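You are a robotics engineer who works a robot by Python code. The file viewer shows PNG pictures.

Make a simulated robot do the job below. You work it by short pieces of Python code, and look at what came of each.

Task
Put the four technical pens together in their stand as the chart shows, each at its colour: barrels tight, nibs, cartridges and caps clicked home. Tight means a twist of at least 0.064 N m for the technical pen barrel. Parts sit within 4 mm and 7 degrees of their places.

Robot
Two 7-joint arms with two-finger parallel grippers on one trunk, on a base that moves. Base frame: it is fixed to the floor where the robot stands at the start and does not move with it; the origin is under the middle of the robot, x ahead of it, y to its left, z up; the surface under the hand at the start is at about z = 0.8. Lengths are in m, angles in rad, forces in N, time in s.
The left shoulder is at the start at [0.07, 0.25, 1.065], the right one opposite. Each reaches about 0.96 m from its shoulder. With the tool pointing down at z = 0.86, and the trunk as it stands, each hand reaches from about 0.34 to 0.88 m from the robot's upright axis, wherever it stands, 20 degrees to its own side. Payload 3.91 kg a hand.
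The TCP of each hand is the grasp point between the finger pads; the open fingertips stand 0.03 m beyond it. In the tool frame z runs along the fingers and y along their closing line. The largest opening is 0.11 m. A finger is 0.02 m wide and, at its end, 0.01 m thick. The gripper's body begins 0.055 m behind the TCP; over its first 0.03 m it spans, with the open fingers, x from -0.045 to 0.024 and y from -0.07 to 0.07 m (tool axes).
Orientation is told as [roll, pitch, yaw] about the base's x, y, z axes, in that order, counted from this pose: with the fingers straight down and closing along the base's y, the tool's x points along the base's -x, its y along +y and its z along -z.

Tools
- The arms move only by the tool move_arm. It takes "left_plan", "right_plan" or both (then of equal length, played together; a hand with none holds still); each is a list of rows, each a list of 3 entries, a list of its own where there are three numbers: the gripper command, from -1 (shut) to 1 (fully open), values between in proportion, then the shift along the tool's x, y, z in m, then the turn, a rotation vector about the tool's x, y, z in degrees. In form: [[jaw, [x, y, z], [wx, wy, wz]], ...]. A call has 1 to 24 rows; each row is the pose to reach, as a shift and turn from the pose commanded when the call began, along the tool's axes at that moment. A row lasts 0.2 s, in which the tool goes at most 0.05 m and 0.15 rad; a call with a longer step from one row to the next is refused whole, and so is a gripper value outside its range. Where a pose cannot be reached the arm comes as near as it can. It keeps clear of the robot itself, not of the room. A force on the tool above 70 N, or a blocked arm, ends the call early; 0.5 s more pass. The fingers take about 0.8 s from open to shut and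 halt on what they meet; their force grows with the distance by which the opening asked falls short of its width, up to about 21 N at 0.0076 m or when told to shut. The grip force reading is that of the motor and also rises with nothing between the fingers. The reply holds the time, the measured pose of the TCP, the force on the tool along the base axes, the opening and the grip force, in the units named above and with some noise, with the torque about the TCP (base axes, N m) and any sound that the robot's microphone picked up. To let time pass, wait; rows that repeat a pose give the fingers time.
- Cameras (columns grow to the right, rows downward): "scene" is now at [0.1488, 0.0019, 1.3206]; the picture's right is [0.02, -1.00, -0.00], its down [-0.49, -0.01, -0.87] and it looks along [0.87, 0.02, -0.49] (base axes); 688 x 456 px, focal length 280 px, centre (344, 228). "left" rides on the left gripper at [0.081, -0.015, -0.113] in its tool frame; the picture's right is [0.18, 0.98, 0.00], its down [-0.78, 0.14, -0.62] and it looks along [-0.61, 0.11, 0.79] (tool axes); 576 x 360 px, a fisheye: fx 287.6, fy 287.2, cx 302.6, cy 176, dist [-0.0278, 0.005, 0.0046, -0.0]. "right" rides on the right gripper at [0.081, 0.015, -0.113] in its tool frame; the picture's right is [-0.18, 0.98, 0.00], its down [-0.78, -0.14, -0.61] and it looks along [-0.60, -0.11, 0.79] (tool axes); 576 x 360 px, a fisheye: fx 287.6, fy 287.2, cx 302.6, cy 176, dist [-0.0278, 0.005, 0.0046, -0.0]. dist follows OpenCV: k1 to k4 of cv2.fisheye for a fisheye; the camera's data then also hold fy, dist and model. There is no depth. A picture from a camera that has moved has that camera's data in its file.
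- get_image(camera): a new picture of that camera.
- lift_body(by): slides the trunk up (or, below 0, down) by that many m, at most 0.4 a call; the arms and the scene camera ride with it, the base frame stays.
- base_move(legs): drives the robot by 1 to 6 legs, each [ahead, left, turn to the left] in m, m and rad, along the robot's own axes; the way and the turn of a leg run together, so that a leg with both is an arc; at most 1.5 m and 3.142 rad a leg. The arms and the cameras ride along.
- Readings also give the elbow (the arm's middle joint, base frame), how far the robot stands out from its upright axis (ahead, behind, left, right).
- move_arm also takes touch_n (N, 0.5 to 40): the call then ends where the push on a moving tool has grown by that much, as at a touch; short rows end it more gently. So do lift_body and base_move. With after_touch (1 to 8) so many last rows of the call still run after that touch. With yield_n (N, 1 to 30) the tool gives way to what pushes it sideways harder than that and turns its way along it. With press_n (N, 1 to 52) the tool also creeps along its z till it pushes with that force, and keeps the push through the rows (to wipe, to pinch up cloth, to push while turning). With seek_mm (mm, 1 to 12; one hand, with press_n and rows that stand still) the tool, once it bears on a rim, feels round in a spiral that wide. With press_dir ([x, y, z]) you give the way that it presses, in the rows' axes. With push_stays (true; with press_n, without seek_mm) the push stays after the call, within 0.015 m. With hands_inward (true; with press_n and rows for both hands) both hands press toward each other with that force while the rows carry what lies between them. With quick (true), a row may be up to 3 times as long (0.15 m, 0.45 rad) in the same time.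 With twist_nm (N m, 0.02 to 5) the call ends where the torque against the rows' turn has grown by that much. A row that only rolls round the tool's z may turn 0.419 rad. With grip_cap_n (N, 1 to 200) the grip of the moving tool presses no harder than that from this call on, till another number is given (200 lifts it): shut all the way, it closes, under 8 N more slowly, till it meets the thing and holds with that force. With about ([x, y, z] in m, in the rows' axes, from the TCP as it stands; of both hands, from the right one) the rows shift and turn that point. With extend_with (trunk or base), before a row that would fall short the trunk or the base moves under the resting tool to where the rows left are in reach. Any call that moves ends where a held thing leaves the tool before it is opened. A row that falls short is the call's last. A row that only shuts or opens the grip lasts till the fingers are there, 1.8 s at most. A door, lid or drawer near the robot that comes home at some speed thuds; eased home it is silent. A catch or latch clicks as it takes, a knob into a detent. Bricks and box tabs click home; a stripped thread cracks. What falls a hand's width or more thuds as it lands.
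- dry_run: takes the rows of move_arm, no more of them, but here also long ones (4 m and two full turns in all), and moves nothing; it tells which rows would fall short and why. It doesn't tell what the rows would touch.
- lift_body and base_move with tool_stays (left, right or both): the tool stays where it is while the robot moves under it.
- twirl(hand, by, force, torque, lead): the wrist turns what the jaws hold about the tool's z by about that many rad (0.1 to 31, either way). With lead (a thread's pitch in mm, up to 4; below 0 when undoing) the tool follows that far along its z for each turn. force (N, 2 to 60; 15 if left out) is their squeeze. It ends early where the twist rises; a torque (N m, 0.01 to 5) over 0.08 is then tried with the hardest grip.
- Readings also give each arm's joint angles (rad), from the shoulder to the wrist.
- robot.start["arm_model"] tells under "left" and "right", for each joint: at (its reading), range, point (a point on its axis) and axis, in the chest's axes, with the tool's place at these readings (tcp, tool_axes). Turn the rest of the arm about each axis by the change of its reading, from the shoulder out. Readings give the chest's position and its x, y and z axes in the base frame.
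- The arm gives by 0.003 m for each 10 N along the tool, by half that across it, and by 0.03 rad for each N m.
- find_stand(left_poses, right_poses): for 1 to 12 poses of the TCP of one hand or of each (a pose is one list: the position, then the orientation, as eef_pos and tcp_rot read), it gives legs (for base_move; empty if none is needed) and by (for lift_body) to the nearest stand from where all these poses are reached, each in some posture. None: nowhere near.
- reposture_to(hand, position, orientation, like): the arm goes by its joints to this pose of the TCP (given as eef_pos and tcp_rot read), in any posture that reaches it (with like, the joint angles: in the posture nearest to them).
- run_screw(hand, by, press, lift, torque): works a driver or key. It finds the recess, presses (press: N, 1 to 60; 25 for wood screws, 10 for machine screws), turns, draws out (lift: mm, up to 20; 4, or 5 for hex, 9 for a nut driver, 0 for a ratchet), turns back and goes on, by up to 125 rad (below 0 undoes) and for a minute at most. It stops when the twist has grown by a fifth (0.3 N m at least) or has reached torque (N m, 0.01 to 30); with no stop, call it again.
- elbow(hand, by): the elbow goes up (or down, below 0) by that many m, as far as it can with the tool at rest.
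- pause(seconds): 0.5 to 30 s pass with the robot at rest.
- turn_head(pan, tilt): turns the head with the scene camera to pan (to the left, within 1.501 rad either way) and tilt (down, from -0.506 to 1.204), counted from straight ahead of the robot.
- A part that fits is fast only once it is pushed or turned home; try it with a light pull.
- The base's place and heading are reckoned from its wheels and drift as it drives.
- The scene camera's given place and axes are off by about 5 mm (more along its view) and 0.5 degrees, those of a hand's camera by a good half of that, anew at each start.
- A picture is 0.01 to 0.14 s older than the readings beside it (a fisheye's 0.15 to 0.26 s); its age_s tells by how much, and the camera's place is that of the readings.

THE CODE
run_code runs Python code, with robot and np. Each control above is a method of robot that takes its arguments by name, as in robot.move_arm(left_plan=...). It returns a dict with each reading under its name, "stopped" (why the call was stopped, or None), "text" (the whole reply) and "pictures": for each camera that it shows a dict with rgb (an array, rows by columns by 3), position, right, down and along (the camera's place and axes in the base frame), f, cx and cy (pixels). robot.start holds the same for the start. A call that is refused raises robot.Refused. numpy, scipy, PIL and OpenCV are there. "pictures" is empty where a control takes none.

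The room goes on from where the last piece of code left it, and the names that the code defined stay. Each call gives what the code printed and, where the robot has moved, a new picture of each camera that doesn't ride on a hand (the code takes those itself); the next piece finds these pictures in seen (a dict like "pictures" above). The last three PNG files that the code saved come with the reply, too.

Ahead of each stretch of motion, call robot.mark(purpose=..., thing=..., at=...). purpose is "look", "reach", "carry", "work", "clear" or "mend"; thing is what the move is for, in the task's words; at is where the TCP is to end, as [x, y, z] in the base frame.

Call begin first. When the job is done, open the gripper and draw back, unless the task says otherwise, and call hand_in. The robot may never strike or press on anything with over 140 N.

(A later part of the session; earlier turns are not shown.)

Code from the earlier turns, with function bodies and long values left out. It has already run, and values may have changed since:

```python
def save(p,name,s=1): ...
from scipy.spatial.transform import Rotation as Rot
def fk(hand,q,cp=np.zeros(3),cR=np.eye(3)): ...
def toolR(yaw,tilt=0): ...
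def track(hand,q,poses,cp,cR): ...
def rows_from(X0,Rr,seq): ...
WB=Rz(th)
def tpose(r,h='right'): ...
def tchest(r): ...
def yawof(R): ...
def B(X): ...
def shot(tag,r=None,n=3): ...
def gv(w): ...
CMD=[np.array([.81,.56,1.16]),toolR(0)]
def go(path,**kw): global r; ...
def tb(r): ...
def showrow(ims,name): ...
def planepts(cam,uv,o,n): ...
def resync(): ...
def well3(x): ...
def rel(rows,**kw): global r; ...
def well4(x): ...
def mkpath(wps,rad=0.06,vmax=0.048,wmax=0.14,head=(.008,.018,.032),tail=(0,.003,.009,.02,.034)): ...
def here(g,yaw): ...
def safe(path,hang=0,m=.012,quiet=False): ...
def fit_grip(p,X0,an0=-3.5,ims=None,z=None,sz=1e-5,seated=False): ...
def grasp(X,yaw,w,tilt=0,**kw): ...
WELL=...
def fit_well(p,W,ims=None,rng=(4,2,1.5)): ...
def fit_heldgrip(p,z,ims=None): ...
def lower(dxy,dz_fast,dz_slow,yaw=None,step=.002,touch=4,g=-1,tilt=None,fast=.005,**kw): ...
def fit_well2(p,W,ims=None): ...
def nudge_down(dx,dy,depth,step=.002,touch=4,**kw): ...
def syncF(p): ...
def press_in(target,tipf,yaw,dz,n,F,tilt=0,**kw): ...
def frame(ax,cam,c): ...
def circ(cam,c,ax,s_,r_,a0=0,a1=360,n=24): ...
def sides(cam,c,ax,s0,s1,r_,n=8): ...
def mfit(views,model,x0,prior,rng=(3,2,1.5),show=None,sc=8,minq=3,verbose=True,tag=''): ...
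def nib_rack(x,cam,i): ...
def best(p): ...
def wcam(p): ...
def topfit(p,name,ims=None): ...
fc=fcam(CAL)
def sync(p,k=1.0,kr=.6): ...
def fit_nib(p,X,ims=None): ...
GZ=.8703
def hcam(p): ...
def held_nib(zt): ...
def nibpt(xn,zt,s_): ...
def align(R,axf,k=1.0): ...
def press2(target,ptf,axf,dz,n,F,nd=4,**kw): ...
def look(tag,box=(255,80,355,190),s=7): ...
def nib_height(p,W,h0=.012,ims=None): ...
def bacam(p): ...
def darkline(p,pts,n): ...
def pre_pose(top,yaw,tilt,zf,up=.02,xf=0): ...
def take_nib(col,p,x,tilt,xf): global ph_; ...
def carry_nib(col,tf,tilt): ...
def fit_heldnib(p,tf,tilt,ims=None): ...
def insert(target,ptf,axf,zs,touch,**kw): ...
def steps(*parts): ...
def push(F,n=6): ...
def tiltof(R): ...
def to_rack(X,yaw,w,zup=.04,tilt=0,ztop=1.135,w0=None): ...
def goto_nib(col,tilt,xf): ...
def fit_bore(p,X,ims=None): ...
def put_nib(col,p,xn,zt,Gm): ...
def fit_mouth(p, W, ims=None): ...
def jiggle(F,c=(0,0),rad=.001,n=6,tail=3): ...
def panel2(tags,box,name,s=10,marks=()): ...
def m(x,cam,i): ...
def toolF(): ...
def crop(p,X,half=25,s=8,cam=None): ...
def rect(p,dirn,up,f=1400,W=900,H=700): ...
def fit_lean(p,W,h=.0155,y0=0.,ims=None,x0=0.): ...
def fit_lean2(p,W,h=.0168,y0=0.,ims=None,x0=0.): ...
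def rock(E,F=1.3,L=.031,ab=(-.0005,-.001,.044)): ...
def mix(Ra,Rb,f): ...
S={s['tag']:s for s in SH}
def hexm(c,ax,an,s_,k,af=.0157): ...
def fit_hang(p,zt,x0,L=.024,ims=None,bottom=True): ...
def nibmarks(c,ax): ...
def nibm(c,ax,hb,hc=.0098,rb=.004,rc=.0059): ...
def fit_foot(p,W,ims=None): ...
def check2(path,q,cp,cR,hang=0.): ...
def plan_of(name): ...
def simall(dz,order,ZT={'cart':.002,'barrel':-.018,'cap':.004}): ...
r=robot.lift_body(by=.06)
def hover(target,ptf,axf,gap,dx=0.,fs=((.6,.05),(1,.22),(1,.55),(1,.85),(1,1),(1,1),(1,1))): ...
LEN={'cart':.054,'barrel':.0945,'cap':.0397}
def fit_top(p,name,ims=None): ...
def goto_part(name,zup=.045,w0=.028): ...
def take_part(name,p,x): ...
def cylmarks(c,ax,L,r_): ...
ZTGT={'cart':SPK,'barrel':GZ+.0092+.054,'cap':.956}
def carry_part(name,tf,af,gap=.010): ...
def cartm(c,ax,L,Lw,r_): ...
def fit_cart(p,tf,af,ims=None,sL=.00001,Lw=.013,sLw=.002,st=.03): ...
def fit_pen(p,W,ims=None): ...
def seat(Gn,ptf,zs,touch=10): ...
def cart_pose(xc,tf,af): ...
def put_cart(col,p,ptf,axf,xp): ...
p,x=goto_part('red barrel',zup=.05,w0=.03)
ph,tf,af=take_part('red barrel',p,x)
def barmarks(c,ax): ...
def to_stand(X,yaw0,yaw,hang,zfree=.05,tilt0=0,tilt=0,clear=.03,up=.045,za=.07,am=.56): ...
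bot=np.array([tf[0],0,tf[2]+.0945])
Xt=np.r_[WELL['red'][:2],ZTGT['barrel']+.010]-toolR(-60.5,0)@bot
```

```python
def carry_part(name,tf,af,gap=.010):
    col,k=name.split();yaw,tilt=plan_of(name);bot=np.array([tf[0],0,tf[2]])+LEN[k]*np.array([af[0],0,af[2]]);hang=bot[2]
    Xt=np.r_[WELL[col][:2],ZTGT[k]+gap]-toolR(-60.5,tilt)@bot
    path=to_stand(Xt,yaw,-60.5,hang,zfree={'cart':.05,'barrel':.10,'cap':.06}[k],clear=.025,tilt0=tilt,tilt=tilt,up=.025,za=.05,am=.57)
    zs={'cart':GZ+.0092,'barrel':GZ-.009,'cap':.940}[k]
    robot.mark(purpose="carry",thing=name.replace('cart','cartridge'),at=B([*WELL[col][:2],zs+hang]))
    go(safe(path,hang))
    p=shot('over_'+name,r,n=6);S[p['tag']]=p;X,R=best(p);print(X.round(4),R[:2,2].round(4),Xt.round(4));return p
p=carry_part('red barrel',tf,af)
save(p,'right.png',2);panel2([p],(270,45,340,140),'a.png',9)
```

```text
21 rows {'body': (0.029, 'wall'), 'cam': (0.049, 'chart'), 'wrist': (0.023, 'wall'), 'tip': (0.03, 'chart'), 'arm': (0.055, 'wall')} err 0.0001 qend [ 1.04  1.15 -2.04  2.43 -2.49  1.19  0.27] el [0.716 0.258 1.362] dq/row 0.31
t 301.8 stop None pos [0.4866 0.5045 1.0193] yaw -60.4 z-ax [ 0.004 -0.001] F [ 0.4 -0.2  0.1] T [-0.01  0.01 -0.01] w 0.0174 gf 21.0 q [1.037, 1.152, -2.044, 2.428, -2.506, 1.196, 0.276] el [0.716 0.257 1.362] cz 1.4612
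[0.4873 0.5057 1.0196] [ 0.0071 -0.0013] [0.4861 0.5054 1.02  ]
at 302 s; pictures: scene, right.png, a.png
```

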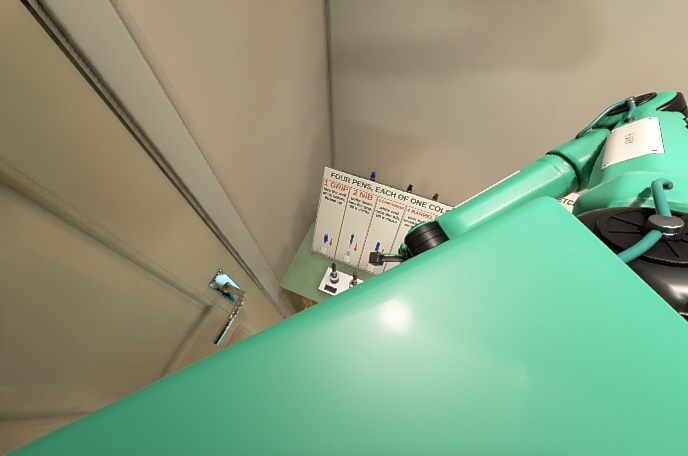

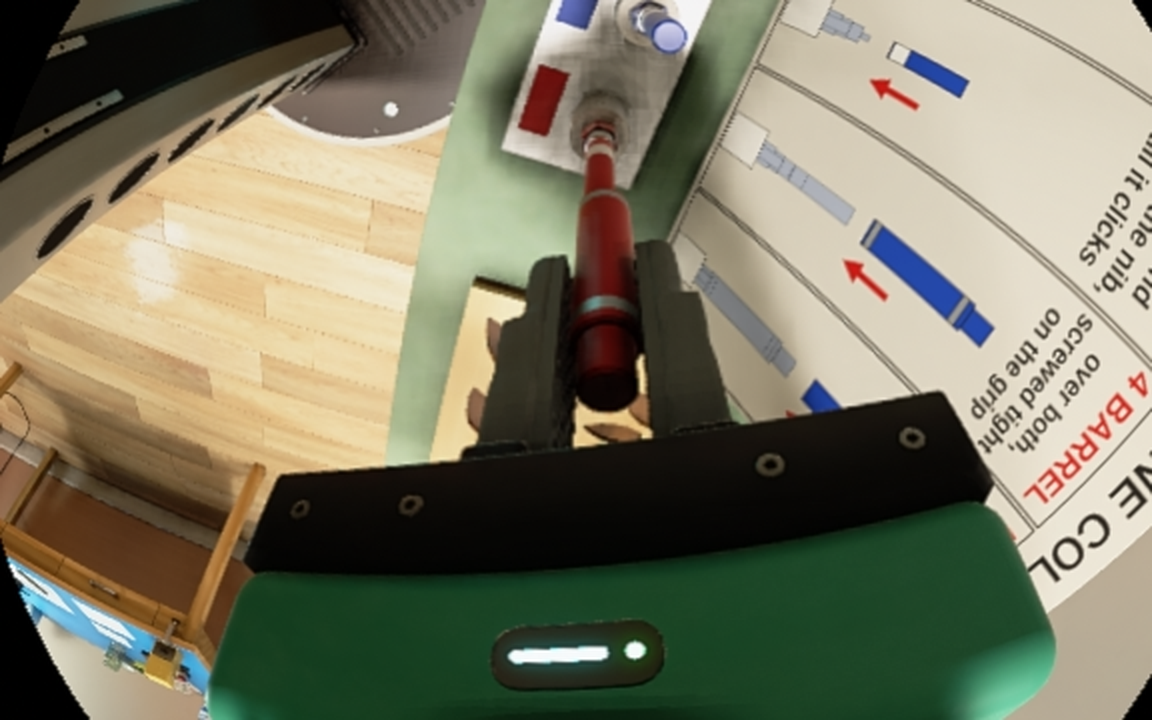

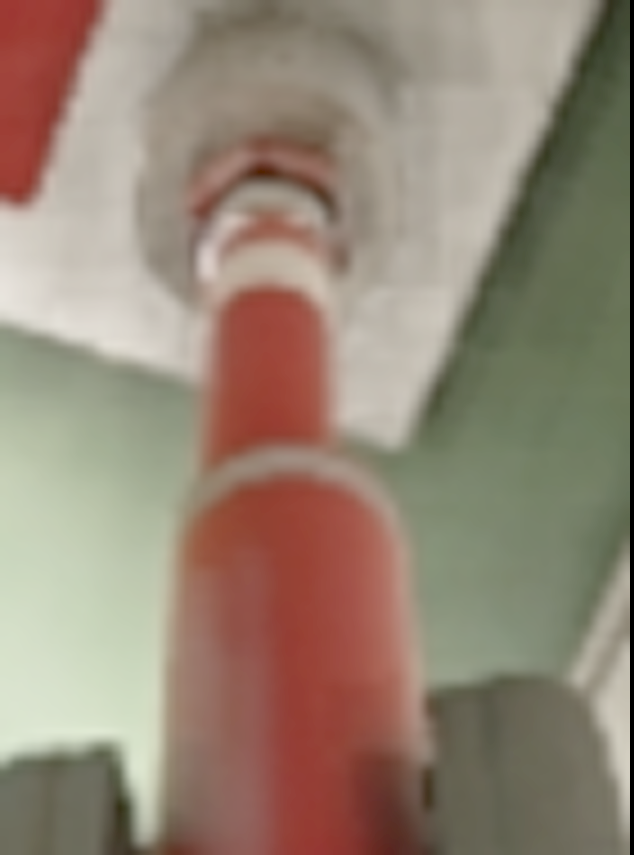

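```python
def barm(c,ax,r_,sr,sb,L=.0945,rp=.0068):
    return lambda cam:[circ(cam,c,ax,.0007,rp,120,240,12),circ(cam,c,ax,L,r_,-70,70,14),circ(cam,c,ax,L-sr,r_,-60,60,12),circ(cam,c,ax,sb,r_,-55,55,10),circ(cam,c,ax,sb+.0055,r_,-55,55,10)]+sides(cam,c,ax,L-.04,L-.001,r_,12)
def fit_bar(p,tf,af,ims=None,st=.02,ss=.002,sr=.004,sb=.0195):
    return mfit([hcam(p)],lambda x,cam,i:barm([x[0],x[1],tf[2]],[x[2],x[3],1],x[4],x[5],x[6])(cam),[tf[0],-.0002,af[0],0,.00885,sr,sb],[.002,.001,st,.02,.0002,ss,ss],rng=(3,2,1.5),show=ims,sc=6,tag='barrel')
def fit_pen2(p,W,ims=None,smax=.035):
    def m(x,cam,i):
        cc=np.array([x[0],x[1],GZ]);ax=[x[2],x[3],1]
        return [circ(cam,cc,ax,-.009,.0067,-70,70,14),circ(cam,cc,ax,.0092,.0058,-60,60,10),circ(cam,cc,ax,.0092+.0126,.0058,-60,60,10)]+sides(cam,cc,ax,.024,.0092+smax,x[4],10)
    return mfit([wcam(p)],m,[*W[:2],0,0,.0057],[.002,.002,.01,.01,.0002],rng=(3,2,1.5),show=ims,sc=12,tag='pen')
ims=[]
xb=fit_bar(p,tf,af,ims);xb0=fit_bar(ph,tf,af,ims);xp=fit_pen2(p,WELL['red'],ims);showrow(ims,'a.png')
X,R=best(p);ptf=np.array([xb[0]+.0945*xb[2],xb[1]+.0945*xb[3],tf[2]+.0945]);print(ptf.round(4),(X+R@ptf).round(4))
```

```text
barrel [-0.13 -0.16  6.17 -5.13  8.5   4.8  20.29] +- [0.07 0.08 1.62 1.21 0.05 0.32 0.15] err 0.19 75
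barrel [-0.2  -0.14  9.95 -0.77  9.03  0.06 19.43] +- [0.07 0.07 1.67 1.15 0.06 0.34 0.15] err 0.20 78
pen [486.38 505.49   1.57 -12.89   5.58] +- [0.1  0.08 3.53 4.45 0.06] err 0.18 53
[ 0.0005 -0.0006  0.0765] [0.487  0.5057 0.9431]
at 302 s; pictures: a.png
```

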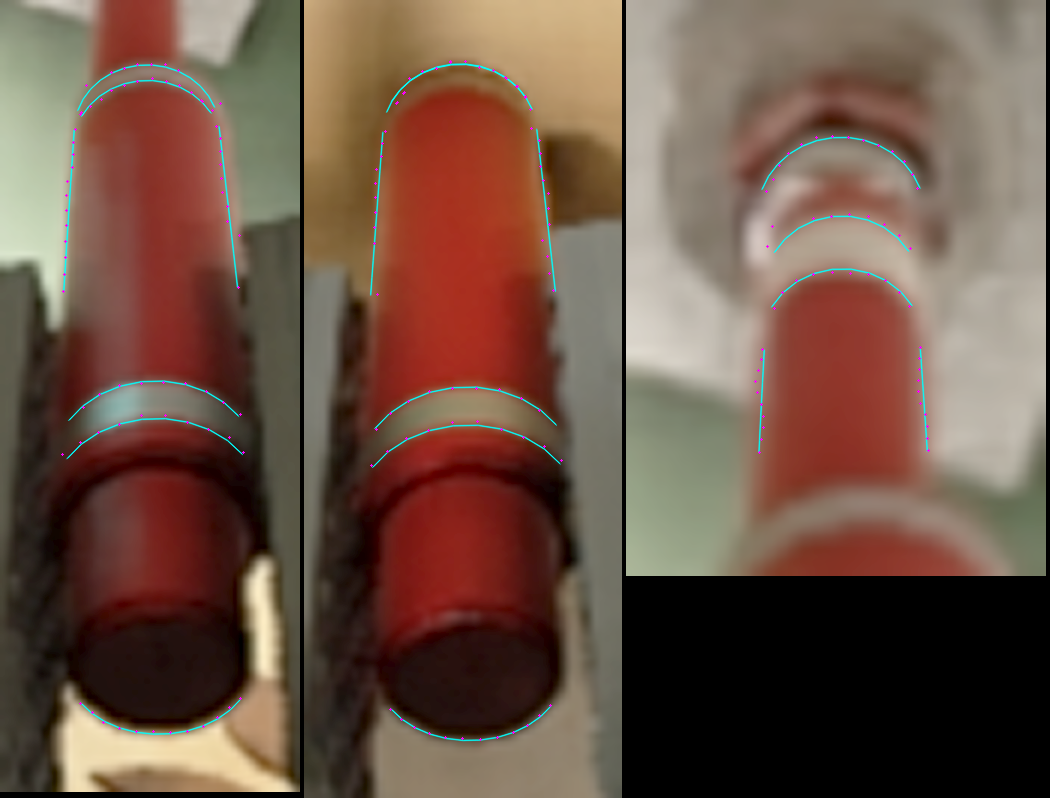

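```python
def sleeve(col,p,ptf,axf,Tg,gap=.0025):
    sync(p,kr=.7);X0,R0_=CMD[0].copy(),CMD[1].copy();R1=align(R0_,axf);z0=(X0+R0_@ptf)[2];zc=ZTGT['barrel'];ze=GZ+gap
    robot.mark(purpose="carry",thing=col+" barrel over its cartridge onto the grip's thread",at=B([*WELL[col][:2],GZ-.006+ptf[2]]))
    zs=[z0-.002,(z0-.002+zc+.002)/2,zc+.002,zc-.001,zc-.005,zc-.02,zc-.035,zc-.05,ze+.003,ze,ze,ze]
    seq=[(-1,np.r_[Tg[:2],z]-R1@ptf,R1) for z in zs]
    rel(rows_from(X0,R0_,seq),touch_n=3);CMD[0]=seq[-1][1];CMD[1]=R1
    p1=shot('barin'+col,r,n=8);S[p1['tag']]=p1;X,R=best(p1);print('bottom',(X+R@ptf).round(4),(R@axf).round(3),toolF());return p1
ptf=np.array([.0003,-.00035,tf[2]+.0945]);axf=np.array([.004,-.002,1])
p=sleeve('red',p,ptf,axf,np.array([.4864,.5053]))
panel2([p],(275,70,335,125),'a.png',12)
```

```text
t 305.7 stop None pos [0.4832 0.5032 0.9484] yaw -60.4 z-ax [ 0.004 -0.001] F [-0.1  0.4 -0.5] T [0.   0.04 0.04] w 0.0174 gf 20.9 q [0.929, 1.059, -2.072, 2.257, -2.609, 1.091, 0.316] el [0.713 0.285 1.328] cz 1.4607
bottom [0.4846 0.5043 0.8725] [ 0.002  0.001 -1.   ] [-0.3 -0.3  0.4]
at 306 s; pictures: scene, a.png
```

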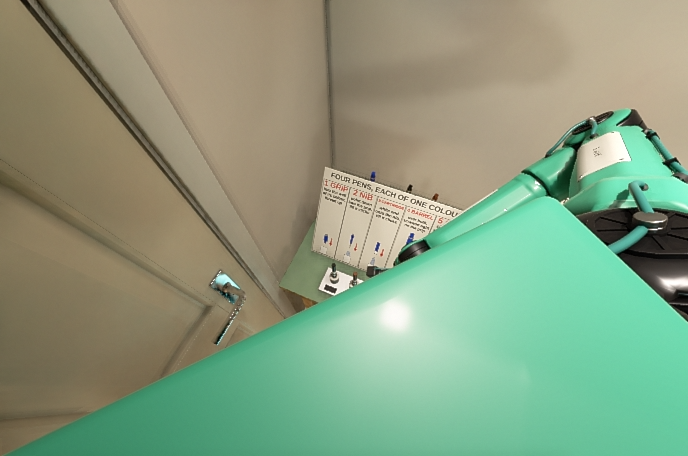

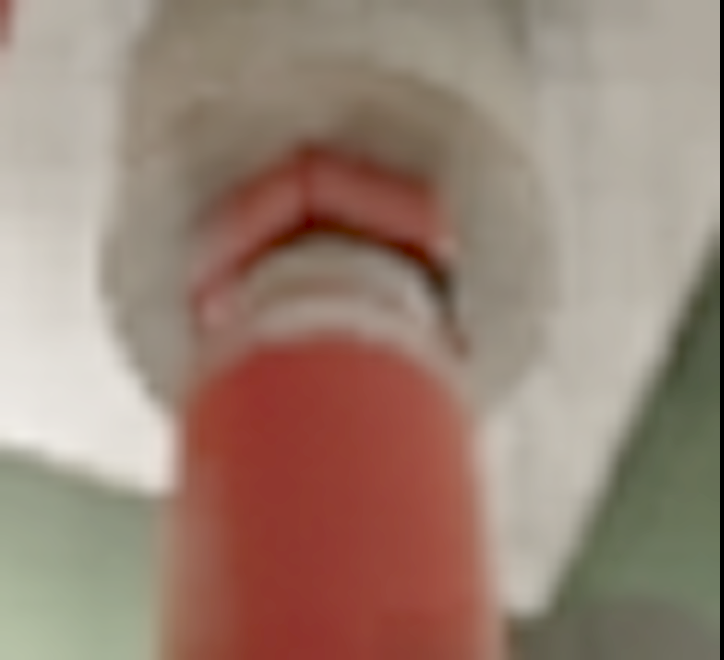

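```python
def centring(p,ptf,axf,W):
    X,R=best(p);ims=[];Gf=fit_foot(p,W,ims);e=X+R@ptf-Gf;xh=R@[1,0,0];xh[2]=0;yh=R@[0,1,0];yh[2]=0
    print('foot',Gf.round(4),'bottom-thread x,y,z',np.round([e@xh,e@yh,e[2]],4))
    mo=R.T@(Gf-X);up=R.T@[0,0,1.];c_=ptf-.0945*axf
    panel2([p],(275,70,335,125),'a.png',12,marks=barmarks(c_,axf)[2:]+[circ(fc,c_,axf,.0945-.0048,.00885,-90,90)[0],circ(fc,mo,up,-.009,.0067,-90,90)[0],circ(fc,mo,up,-.0218,.0148)[0]])
    return Gf
Gf=centring(p,ptf,axf,WELL['red'])
```

```text
foot [484.84 505.57] +- [0.11 0.08] err 0.08 15
foot [0.4848 0.5056 0.8703] bottom-thread x,y,z [-0.001  -0.0008  0.0022]
at 306 s; pictures: a.png
```

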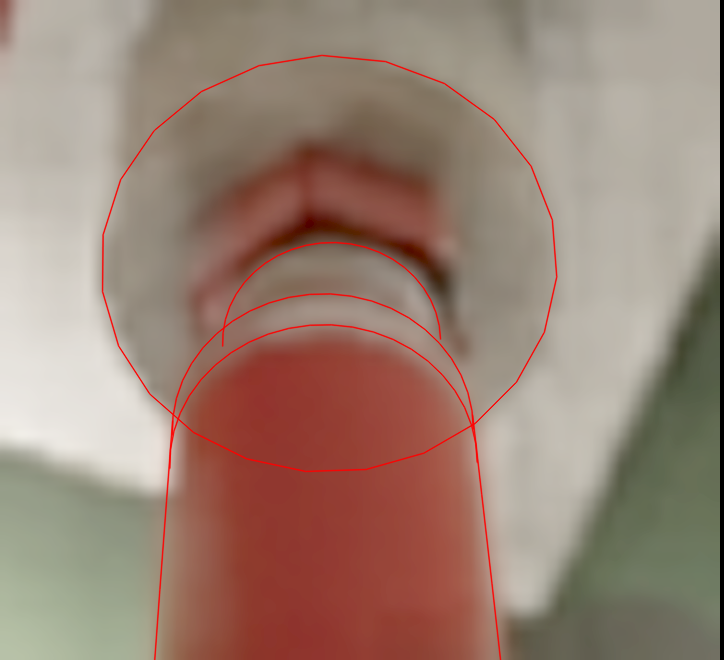

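```python
ptf=np.array([.0002,-.0001,tf[2]+.0945])
sync(p,kr=.3)
seat(Gf,ptf,(.0018,.0008,-.0005,-.002,-.004,-.006,-.008,-.010,-.012),touch=3)
p=shot('barin2red',r,n=8);S[p['tag']]=p;print(toolF());Gf2=centring(p,ptf,axf,WELL['red'])
```

```text
t 307.2 stop stopped in row 5 (right hand): the force on the tool changed by as much as was asked; the commanded pose now lies on the row's line, as far along as the tool got pos [0.4844 0.5057 0.9474] yaw -60.4 z-ax [ 0.004 -0.001] F [-0.3 -0.4  0.1] T [0.02 0.   0.01] w 0.0174 gf 20.8 q [0.927, 1.054, -2.068, 2.25, -2.608, 1.087, 0.316] el [0.71  0.281 1.327] cz 1.4607
   >> stopped in row 5 (right hand): the force on the tool changed by as much as was asked; the commanded pose now lies on the row's line, as far along as the tool got
[-0.2 -0.5 -0.1]
foot [486.32 505.6 ] +- [0.13 0.1 ] err 0.34 15
foot [0.4863 0.5056 0.8703] bottom-thread x,y,z [0.0001 0.0006 0.0011]
at 307 s; pictures: scene, a.png
```

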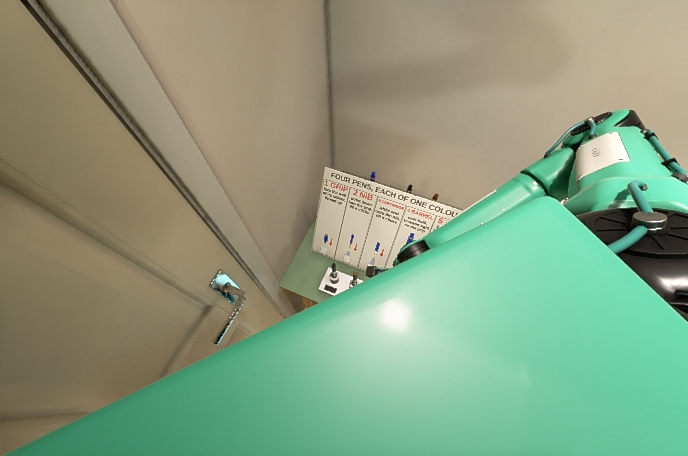

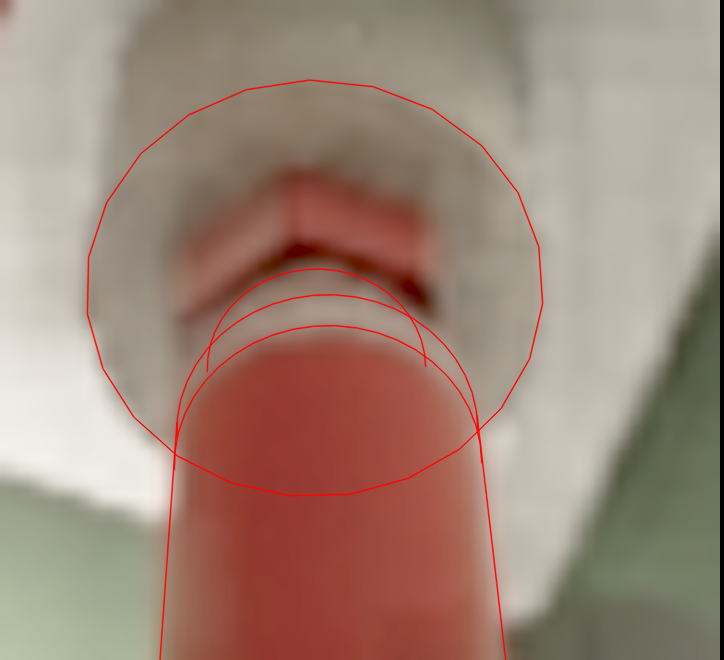

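```python
sync(p,kr=.3)
X0,R0_=CMD[0].copy(),CMD[1].copy();yh=R0_@[0,1,0];X1=X0-yh*.0007
seq=[(-1,X1+[0,0,z],R0_) for z in (.001,.001,0,-.0012,-.0025,-.004,-.006,-.008,-.010,-.012,-.014)]
rel(rows_from(X0,R0_,seq),touch_n=3);CMD[0]=seq[-1][1]
p=shot('barin3red',r,n=8);S[p['tag']]=p;print(toolF());Gf2=centring(p,ptf,axf,WELL['red'])
```

```text
t 308.7 stop stopped in row 5 (right hand): the force on the tool changed by as much as was asked; the commanded pose now lies on the row's line, as far along as the tool got pos [0.4843 0.5042 0.9465] yaw -60.4 z-ax [ 0.004 -0.001] F [0.4 0.8 0.7] T [0.01 0.01 0.04] w 0.0174 gf 20.5 q [0.923, 1.058, -2.066, 2.251, -2.609, 1.089, 0.316] el [0.711 0.281 1.326] cz 1.4607
   >> stopped in row 5 (right hand): the force on the tool changed by as much as was asked; the commanded pose now lies on the row's line, as far along as the tool got
[ 0.5  0.8 -0.7]
foot [485.77 506.54] +- [0.1  0.08] err 0.10 16
foot [0.4858 0.5065 0.8703] bottom-thread x,y,z [-0.0012 -0.0008 -0.    ]
at 309 s; pictures: scene, a.png
```

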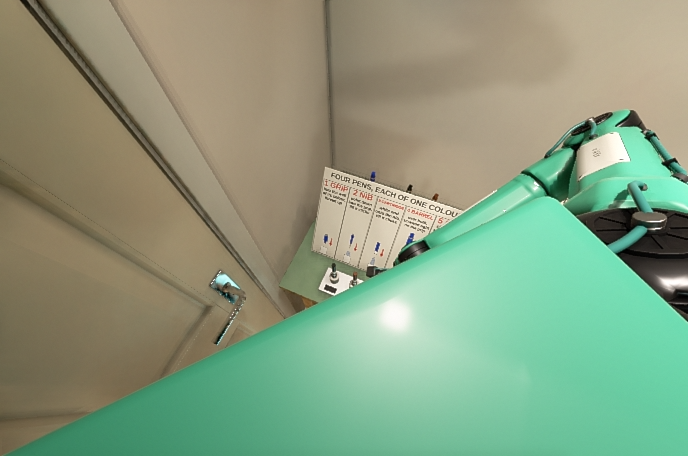

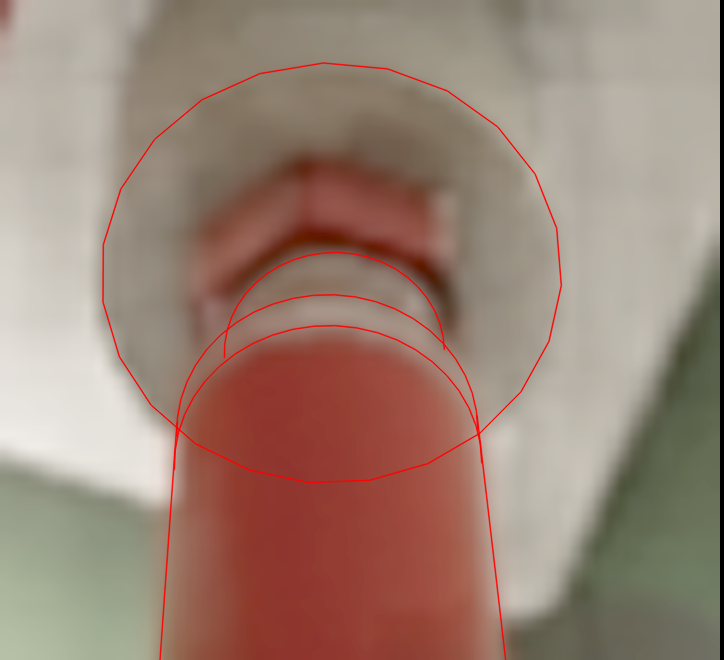

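```python
sync(p,kr=.3)
robot.mark(purpose="work",thing="red barrel, screwed onto its grip",at=B([*WELL['red'][:2],.938]))
def start_thread(c,n=14,F=2.5,dr=8.,rad=.0009):
    rows=[]
    for k in range(n):
        a_=k*np.pi/3.5;rr=rad*min(1,k/4)*(1 if k<n-3 else 0)
        rows.append([-1,[float(c[0]+rr*np.cos(a_)),float(c[1]+rr*np.sin(a_)),0.],[0,0,dr*min(k+1,n-2)]])
    out=rel(rows,press_n=F);CMD[1]=CMD[1]@Rot.from_rotvec([0,0,np.radians(dr*(n-2))]).as_matrix();return out
start_thread((.0009,.0006))
p=shot('barin4red',r,n=8);S[p['tag']]=p;print(toolF());Gf2=centring(p,ptf,axf,WELL['red'])
```

```text
t 311.7 stop None pos [0.4835 0.5061 0.941 ] yaw -156.4 z-ax [-0.007 -0.001] F [-1.5 -0.4  1.8] T [-0.03  0.1  -0.01] w 0.0174 gf 21.2 q [0.543, 1.101, -1.627, 2.231, -2.597, 1.169, 1.792] el [0.676 0.23  1.293] cz 1.4607
[-1.8 -0.9 -1.4]
foot [484.64 506.1 ] +- [0.11 0.13] err 0.22 14
foot [0.4846 0.5061 0.8703] bottom-thread x,y,z [-0.0007  0.0008 -0.0054]
at 312 s; pictures: scene, a.png
```

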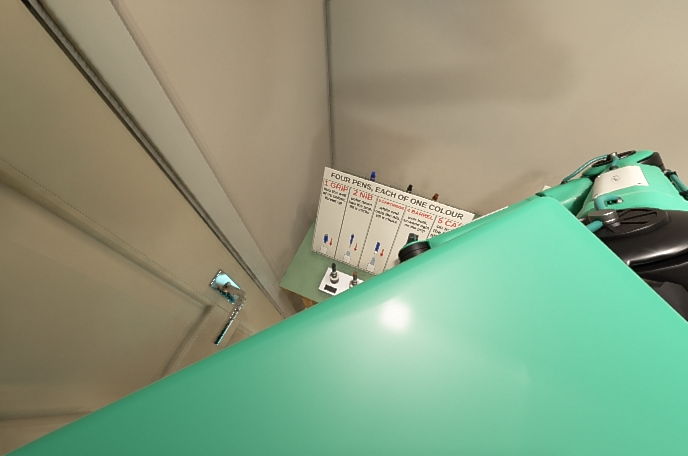

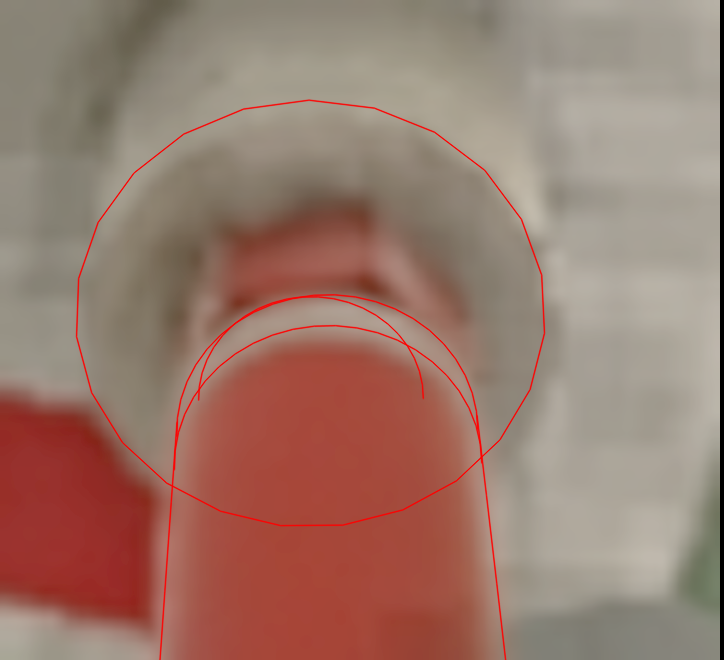

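```python
z0=tpose(r)[0][2];t0=r['clock']
r=robot.twirl(hand='right',by=14,force=20,torque=.1,lead=2);tb(r)
print('dz',tpose(r)[0][2]-z0,'dt',r['clock']-t0)
p=shot('bar5red',r,n=8);S[p['tag']]=p;X,R=best(p);print(X.round(4),R[:2,2].round(3))
save(p,'right.png',2);panel2([p],(265,70,345,230),'a.png',5)
```

```text
t 355.8 stop None pos [0.4836 0.5061 0.9373] yaw 121.0 z-ax [-0.002  0.02 ] F [ 0.2  0.3 -0.2] T [-0.01 -0.02  0.01] w 0.0284 gf 0.1 q [-0.508, 0.532, -0.264, 2.225, -2.829, 1.548, 2.37] el [0.394 0.139 1.147] cz 1.4612
   >> fingers rolled: 13.998
   >> strokes: 6
dz -0.0036999999999999256 dt 44.10000000000002
[0.483  0.5047 0.9379] [-0.003  0.019]
at 356 s; pictures: scene, right.png, a.png
```

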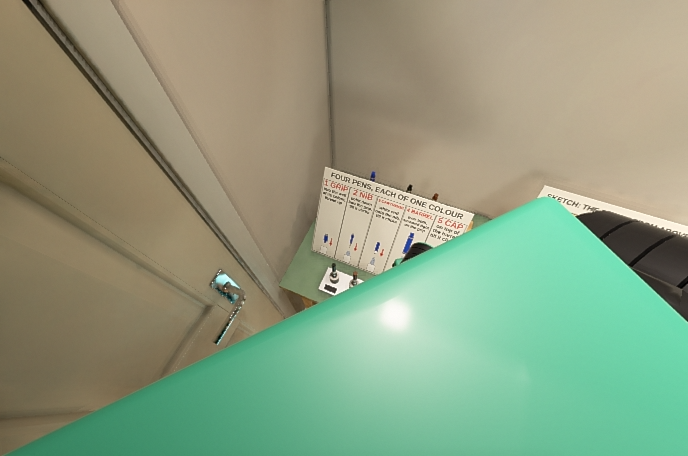

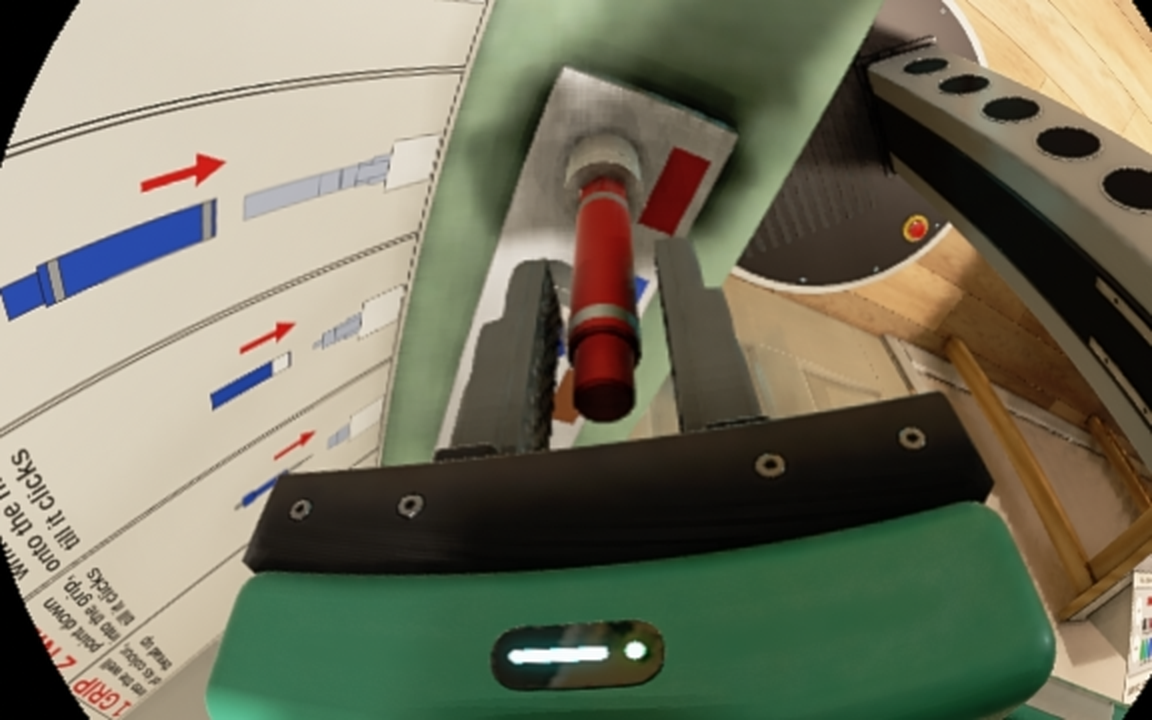

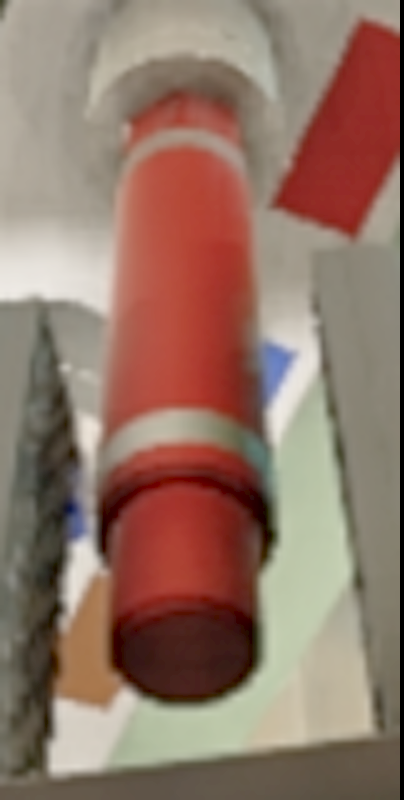

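```python
print(r['text'])
def fit_stand(p,W,z0=.8635,ims=None,sz=.004):
    def m(x,cam,i):
        ax=np.array([-x[3],-x[4],-1.]);b=np.array([x[0],x[1],x[2]]);c=b-ax*.0945
        return barm(c,ax,x[5],.0056,.0198)(cam)[0:1]+barm(c,ax,x[5],.0056,.0198)(cam)[2:]+[circ(cam,[x[0]+x[6],x[1]+x[7],.8485],[0,0,1],0,.0148,-100,100,24)]
    return mfit([wcam(p)],m,[W[0],W[1],z0,0,0,.0087,0,0],[.003,.003,sz,.01,.03,.0002,.0003,.0003],rng=(5,3,2,1.5),show=ims,sc=6,tag='stand')
ims=[];xs=fit_stand(p,WELL['red'],ims=ims);xs4=fit_stand(S['barin4red'],WELL['red'],z0=.865,ims=ims);xs3=fit_stand(S['barin3red'],WELL['red'],z0=.870,ims=ims);showrow(ims,'a.png')
panel2(['barin4red','bar5red'],(275,75,330,115),'b.png',14)
```

```text
clock: 355.8
left_eef_pos: [0.4084, 0.6825, 0.7235]
left_tcp_rot: [0.001, -0.005, 0.281]
left_wrist_force: [0.1, -0.4, 0.0]
left_mean force: [-0.15, -0.14, 0.01]
left_torque: [-0.01, 0.03, 0.01]
left_gripper_width: 0.1102
left_grip_force: 0.2
left_joint angles: [-0.625, 0.419, -0.34, 1.653, 0.143, -0.925, 0.435]
left_elbow: [0.125, 0.7223, 1.1511]
right_eef_pos: [0.6774, 0.1765, 0.9373]
right_tcp_rot: [-0.009, -0.018, 1.559]
right_wrist_force: [0.3, 0.2, -0.2]
right_mean force: [0.02, 0.08, 0.26]
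right_torque: [-0.02, -0.01, 0.01]
right_gripper_width: 0.0284
right_grip_force: 0.1
right_joint angles: [-0.508, 0.532, -0.264, 2.225, -2.829, 1.548, 2.37]
right_elbow: [0.4081, -0.0888, 1.1473]
trunk travel left (down, up): [-0.897, 0.043]
robot x, y, heading: [0.3612, 0.3702, 0.284]
stands out: [0.307, 0.29, 0.486, 0.528]
chest position: [0.3637, 0.3676, 1.4612]
chest axes: [[0.9605, 0.2784, -0.0001], [-0.2784, 0.9605, 0.0], [0.0001, 0.0001, 1.0]]
head pan, tilt: [-0.45, 1.051]
fingers rolled: 13.998
strokes: 6
stand [483.1  506.29 863.3    1.91  -2.07   8.77   0.03   0.22] +- [0.08 0.18 0.34 1.41 2.1  0.06 0.13 0.19] err 0.12 83
stand [483.95 505.47 865.    10.01  -2.95   8.73  -0.16  -0.24] +- [0.21 0.08 0.39 2.28 1.59 0.07 0.21 0.11] err 0.21 89
stand [485.46 505.55 870.98  -5.36  -0.01   8.69   0.11   0.52] +- [0.09 0.18 0.37 1.41 2.23 0.06 0.12 0.18] err 0.19 89
at 356 s; pictures: a.png, b.png
```

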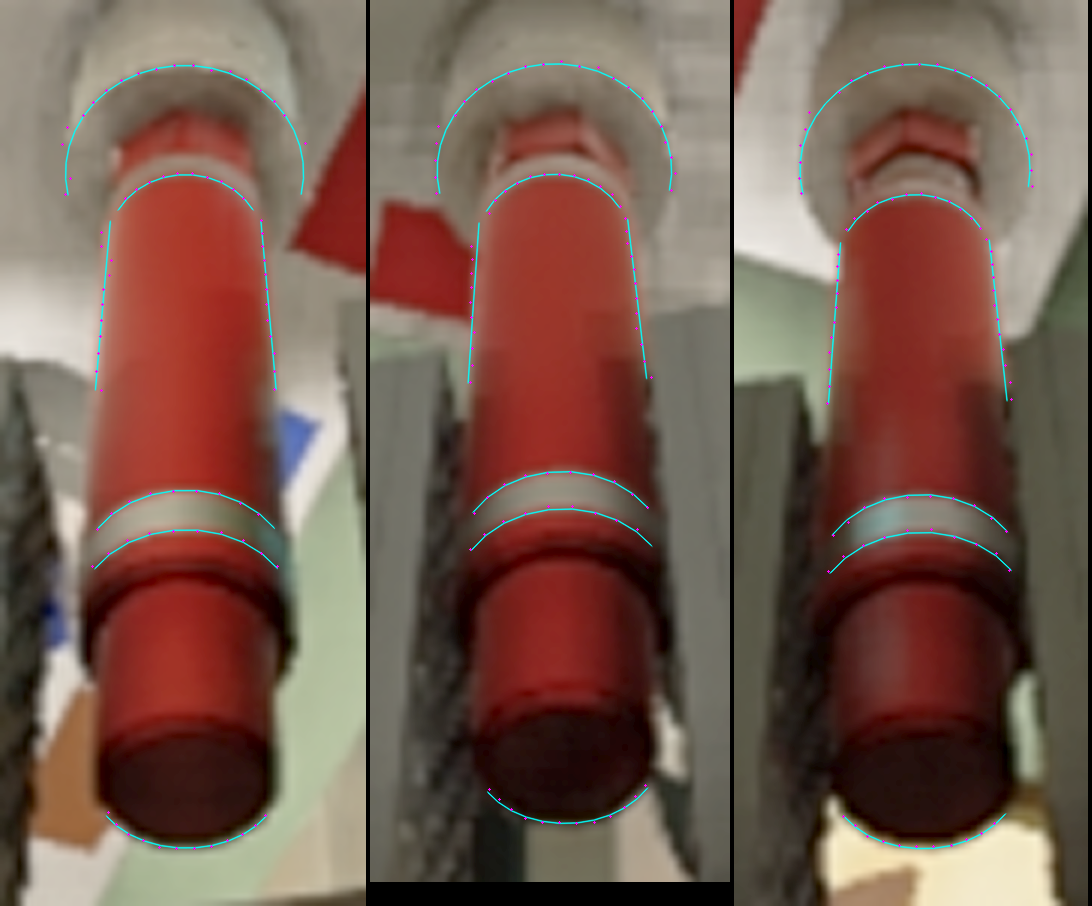

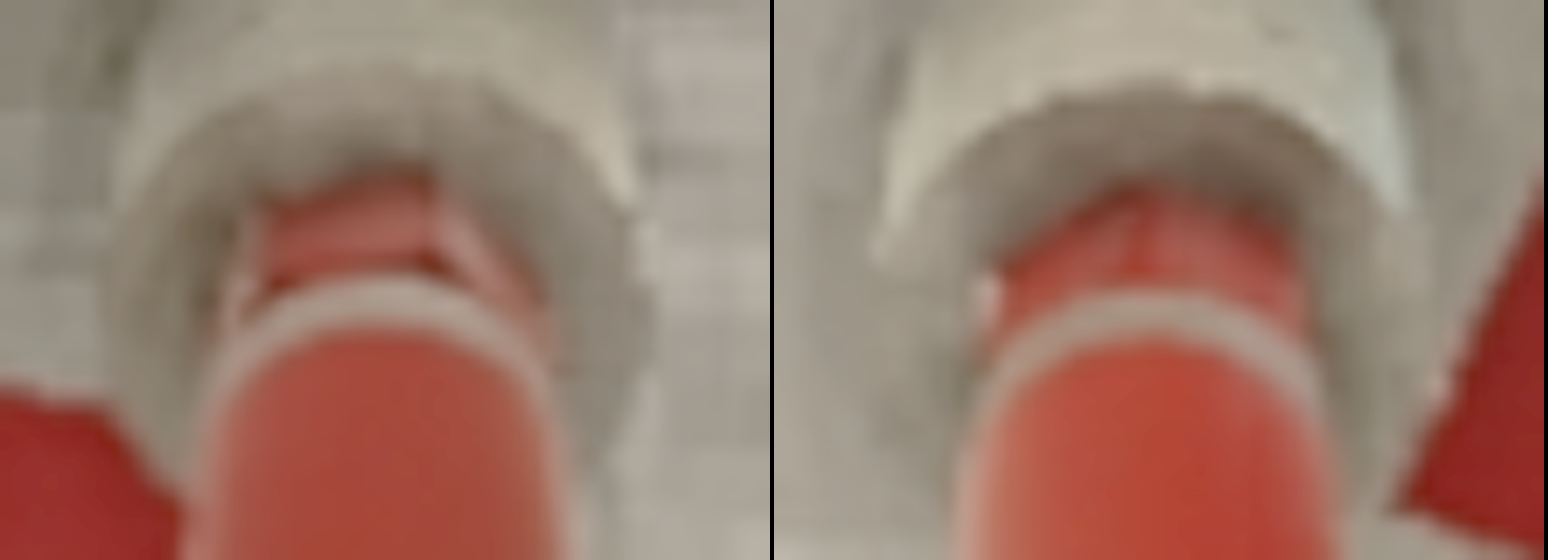

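```python
cp,cR=tchest(r);q0=np.array(S['barin3red']['r']['right_joint angles']);qn=np.array(r['right_joint angles'])
def rollsim(q,y0,y1,n=40,show=4):
    _,_,X,R=fk('right',q,cp,cR);ys=np.linspace(y0,y1,n+1);o=track('right',q,[(X,toolR(y,0)) for y in ys],cp,cR)
    for y,oo in list(zip(ys,o))[::show]: print('%.0f'%y,oo[0].round(2),oo[2][3].round(3),'%.4f'%oo[1])
    return o[-1][0]
print('forward from the start');qf=rollsim(q0,-60.4,-239)
print('back from now');qb=rollsim(qn,-239,60,60,5)
print('ccw from the start');rollsim(q0,-60.4,120,40,8)
```

```text
forward from the start
-60 [ 0.93  1.06 -2.07  2.25 -2.6   1.08  0.31] [0.708 0.278 1.328] 0.0001
-78 [ 0.87  1.07 -1.99  2.25 -2.59  1.1   0.58] [0.702 0.268 1.322] 0.0001
-96 [ 0.81  1.09 -1.93  2.25 -2.59  1.12  0.86] [0.697 0.259 1.317] 0.0001
-114 [ 0.75  1.09 -1.86  2.25 -2.59  1.13  1.15] [0.692 0.251 1.312] 0.0000
-132 [ 0.69  1.1  -1.79  2.25 -2.59  1.15  1.43] [0.687 0.244 1.307] 0.0000
-150 [ 0.64  1.11 -1.73  2.25 -2.59  1.16  1.72] [0.682 0.237 1.302] 0.0000
-168 [ 0.58  1.11 -1.67  2.25 -2.59  1.17  2.01] [0.677 0.231 1.298] 0.0000
-185 [ 0.53  1.11 -1.61  2.25 -2.59  1.19  2.29] [0.671 0.224 1.293] 0.0000
-203 [ 0.48  1.11 -1.55  2.25 -2.6   1.2   2.58] [0.666 0.218 1.289] 0.0000
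-221 [ 0.43  1.11 -1.48  2.25 -2.6   1.21  2.87] [0.661 0.213 1.284] 0.0000
-239 [-0.07  1.01 -0.91  2.25 -2.63  1.35  2.94] [0.59  0.162 1.236] 0.0000
back from now
-239 [-0.5   0.53 -0.27  2.22 -2.84  1.57  2.38] [0.393 0.144 1.146] 0.0001
-214 [-0.44  0.67 -0.39  2.22 -2.78  1.52  2.09] [0.445 0.136 1.165] 0.0000
-189 [-0.36  0.78 -0.52  2.22 -2.73  1.47  1.78] [0.492 0.137 1.184] 0.0000
-164 [-0.28  0.87 -0.64  2.22 -2.69  1.42  1.45] [0.529 0.143 1.201] 0.0000
-139 [-0.19  0.94 -0.76  2.22 -2.67  1.38  1.1 ] [0.558 0.151 1.216] 0.0000
-114 [-0.1   0.99 -0.88  2.22 -2.65  1.35  0.74] [0.581 0.16  1.228] 0.0002
-90 [-0.01  1.02 -0.99  2.22 -2.64  1.32  0.36] [0.599 0.17  1.239] 0.0001
-65 [ 0.08  1.05 -1.09  2.22 -2.63  1.29 -0.03] [0.614 0.178 1.248] 0.0001
-40 [ 0.16  1.07 -1.19  2.22 -2.63  1.27 -0.42] [0.626 0.187 1.256] 0.0001
-15 [ 0.24  1.08 -1.28  2.22 -2.62  1.24 -0.81] [0.637 0.195 1.263] 0.0001
10 [ 0.31  1.09 -1.37  2.22 -2.62  1.22 -1.21] [0.647 0.204 1.27 ] 0.0000
35 [ 0.39  1.09 -1.46  2.22 -2.61  1.21 -1.61] [0.656 0.212 1.277] 0.0000
60 [ 0.47  1.1  -1.55  2.22 -2.61  1.19 -2.01] [0.664 0.221 1.283] 0.0000
ccw from the start
-60 [ 0.93  1.06 -2.07  2.25 -2.6   1.08  0.31] [0.708 0.278 1.328] 0.0001
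-24 [ 1.06  1.02 -2.22  2.25 -2.6   1.04 -0.24] [0.719 0.303 1.342] 0.0001
12 [ 1.19  0.95 -2.4   2.25 -2.62  0.98 -0.76] [0.73  0.337 1.359] 0.0002
48 [ 1.31  0.85 -2.56  2.25 -2.65  0.92 -1.25] [0.737 0.38  1.378] 0.0000
84 [ 1.31  0.85 -2.56  2.25 -2.65  0.92 -1.88] [0.737 0.38  1.378] 0.0000
120 [ 1.31  0.85 -2.56  2.25 -2.65  0.92 -2.51] [0.737 0.38  1.378] 0.0000
at 356 s; pictures: none, as the robot has not moved
```

```python
def roll_rows(g,angs,shift=(0,0,0),pre=None):
    """pre: small tilt (rotvec, tool axes) done in the first row; angs in rad about the new z"""
    Rp=Rot.identity() if pre is None else Rot.from_rotvec(pre)
    return [[float(g),[float(v) for v in shift],[float(v) for v in np.degrees((Rp*Rot.from_rotvec([0,0,a_])).as_rotvec())]] for a_ in angs]
def ramp(total,step,n_end=2,first=None):
    s=np.sign(total);T_=abs(total);v=[first or step*.45,step*.8];tail=[step*.7,step*.3]
    n=max(0,int(np.ceil((T_-sum(v)-sum(tail))/step)));v=np.array(v+[step]*n+tail);v*=T_/v.sum()
    return list(s*np.cumsum(v))+[total]*n_end
sync(p,kr=.7);X0,R0_=CMD[0].copy(),CMD[1].copy();print(X0.round(4),R0_[:2,2].round(3),yawof(R0_))
Ru=toolR(yawof(R0_),0);pre=Rot.from_matrix(R0_.T@Ru).as_rotvec()
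Xc=np.array([.4838,.5060,.9385]);sh=R0_.T@(Xc-X0);print(pre.round(3),sh.round(4))
angs=ramp(-np.radians(290),.41,first=.12)
robot.mark(purpose="work",thing="red barrel, screwed tight",at=B(Xc))
rel(roll_rows(gv(.029),angs,sh,pre));CMD[0]=Xc;CMD[1]=Ru@Rot.from_rotvec([0,0,angs[-1]]).as_matrix()
p=shot('bar6red',r,n=8);S[p['tag']]=p;X,R=best(p);print(X.round(4),R[:2,2].round(3),yawof(R))
ims=[];xs=fit_stand(p,WELL['red'],ims=ims);showrow(ims,'a.png');panel2([p],(275,75,330,115),'b.png',14)
```

```text
[0.483  0.5047 0.9379] [-0.004  0.012] 145.80761039302837
[-0.007  0.01  -0.   ] [-0.     -0.0015 -0.0006]
t 359.3 stop None pos [0.4852 0.5058 0.9386] yaw 51.1 z-ax [-0.004  0.001] F [-0.2  0.3  0.3] T [0.01 0.02 0.02] w 0.0284 gf 0.2 q [0.421, 1.096, -1.489, 2.222, -2.604, 1.196, -1.883] el [0.662 0.22  1.278] cz 1.4626
[0.4855 0.5063 0.9379] [-0.005  0.003] 51.14230998406594
stand [484.44 506.09 862.89   1.91  -2.03   8.73   0.3    0.12] +- [0.15 0.14 0.36 1.84 1.76 0.06 0.18 0.16] err 0.18 81
at 359 s; pictures: scene, a.png, b.png
```

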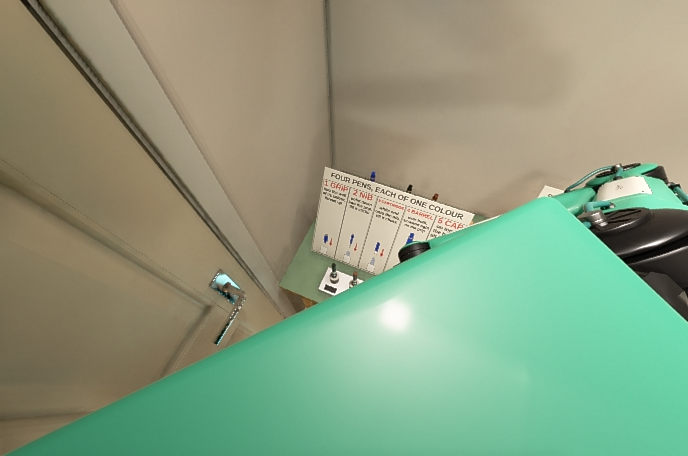

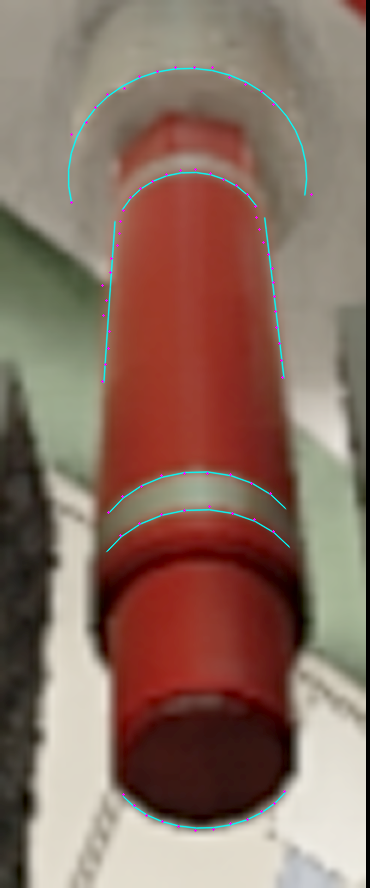

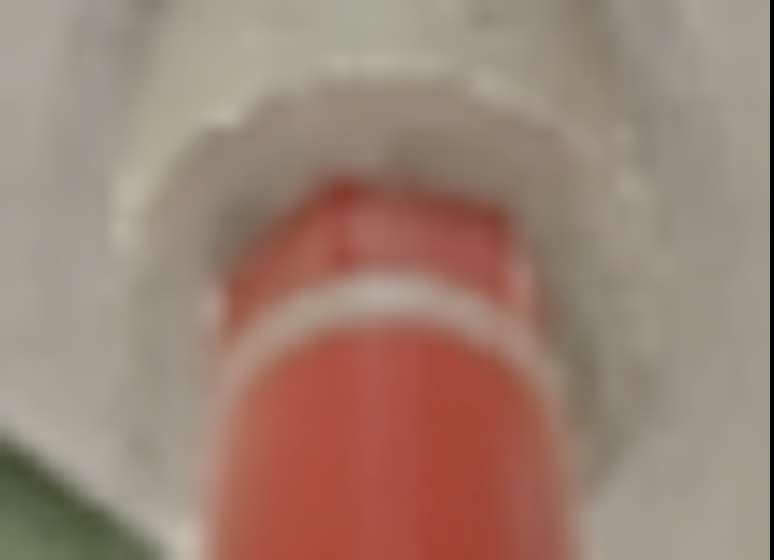

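```python
def hardsync(p,kt=.6):
    X,R=best(p);Ru=toolR(yawof(R),0);CMD[0]=X.copy();CMD[1]=mix(Ru,R,kt)
def stroke(p,xs,total,step=.22,twist=.09,w=.029):
    hardsync(p);X0,R0_=CMD[0].copy(),CMD[1].copy();dz=X0[2]-xs[2]
    Xc=np.array([xs[0]+xs[3]*dz,xs[1]+xs[4]*dz,X0[2]]);Xc[:2]=(Xc[:2]+xs[:2]+xs[6:8])/2;sh=R0_.T@(Xc-X0);print('shift',sh.round(4))
    n=min(22,int(np.ceil(total/step)));angs=list(np.linspace(0,total,n+1)[1:])
    rows=roll_rows(gv(w),[0],sh)+roll_rows(-1,[0]+angs,sh);y0=yawof(R0_);q7=r['right_joint angles'][6]
    rel(rows,twist_nm=twist);R=tpose(r)[1]
    print('rolled %.2f'%np.radians((y0-yawof(R))%360),'Ttool',(R.T@WB.T@r['right_torque']).round(3),toolF())
stroke(p,xs,4.8)
p=shot('bar7red',r,n=8);S[p['tag']]=p;X,R=best(p);print(X.round(4),R[:2,2].round(3),yawof(R))
ims=[];xs=fit_stand(p,WELL['red'],ims=ims);showrow(ims,'a.png');panel2([p],(275,75,330,115),'b.png',14)
```

```text
shift [0.0007 0.0005 0.    ]
t 364.5 stop stopped in row 23 (right hand): the torque grew by the amount asked; the commanded pose is now the measured one pos [0.4847 0.5067 0.9369] yaw 168.3 z-ax [-0.002  0.001] F [0.2 0.6 0.1] T [-0.02  0.02 -0.01] w 0.0174 gf 21.1 q [-0.372, 0.77, -0.499, 2.224, -2.731, 1.477, 1.813] el [0.488 0.14  1.181] cz 1.4626
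   >> stopped in row 23 (right hand): the torque grew by the amount asked; the commanded pose is now the measured one
rolled 4.24 Ttool [-0.028 -0.015  0.01 ] [ 0.1 -0.6 -0.1]
[0.4849 0.5049 0.9377] [-0.003 -0.   ] 168.27835655925466
stand [484.46 504.61 862.26   6.52   4.42   8.74  -0.1    0.37] +- [0.19 0.11 0.37 2.27 1.65 0.07 0.19 0.13] err 0.19 81
at 365 s; pictures: scene, a.png, b.png
```

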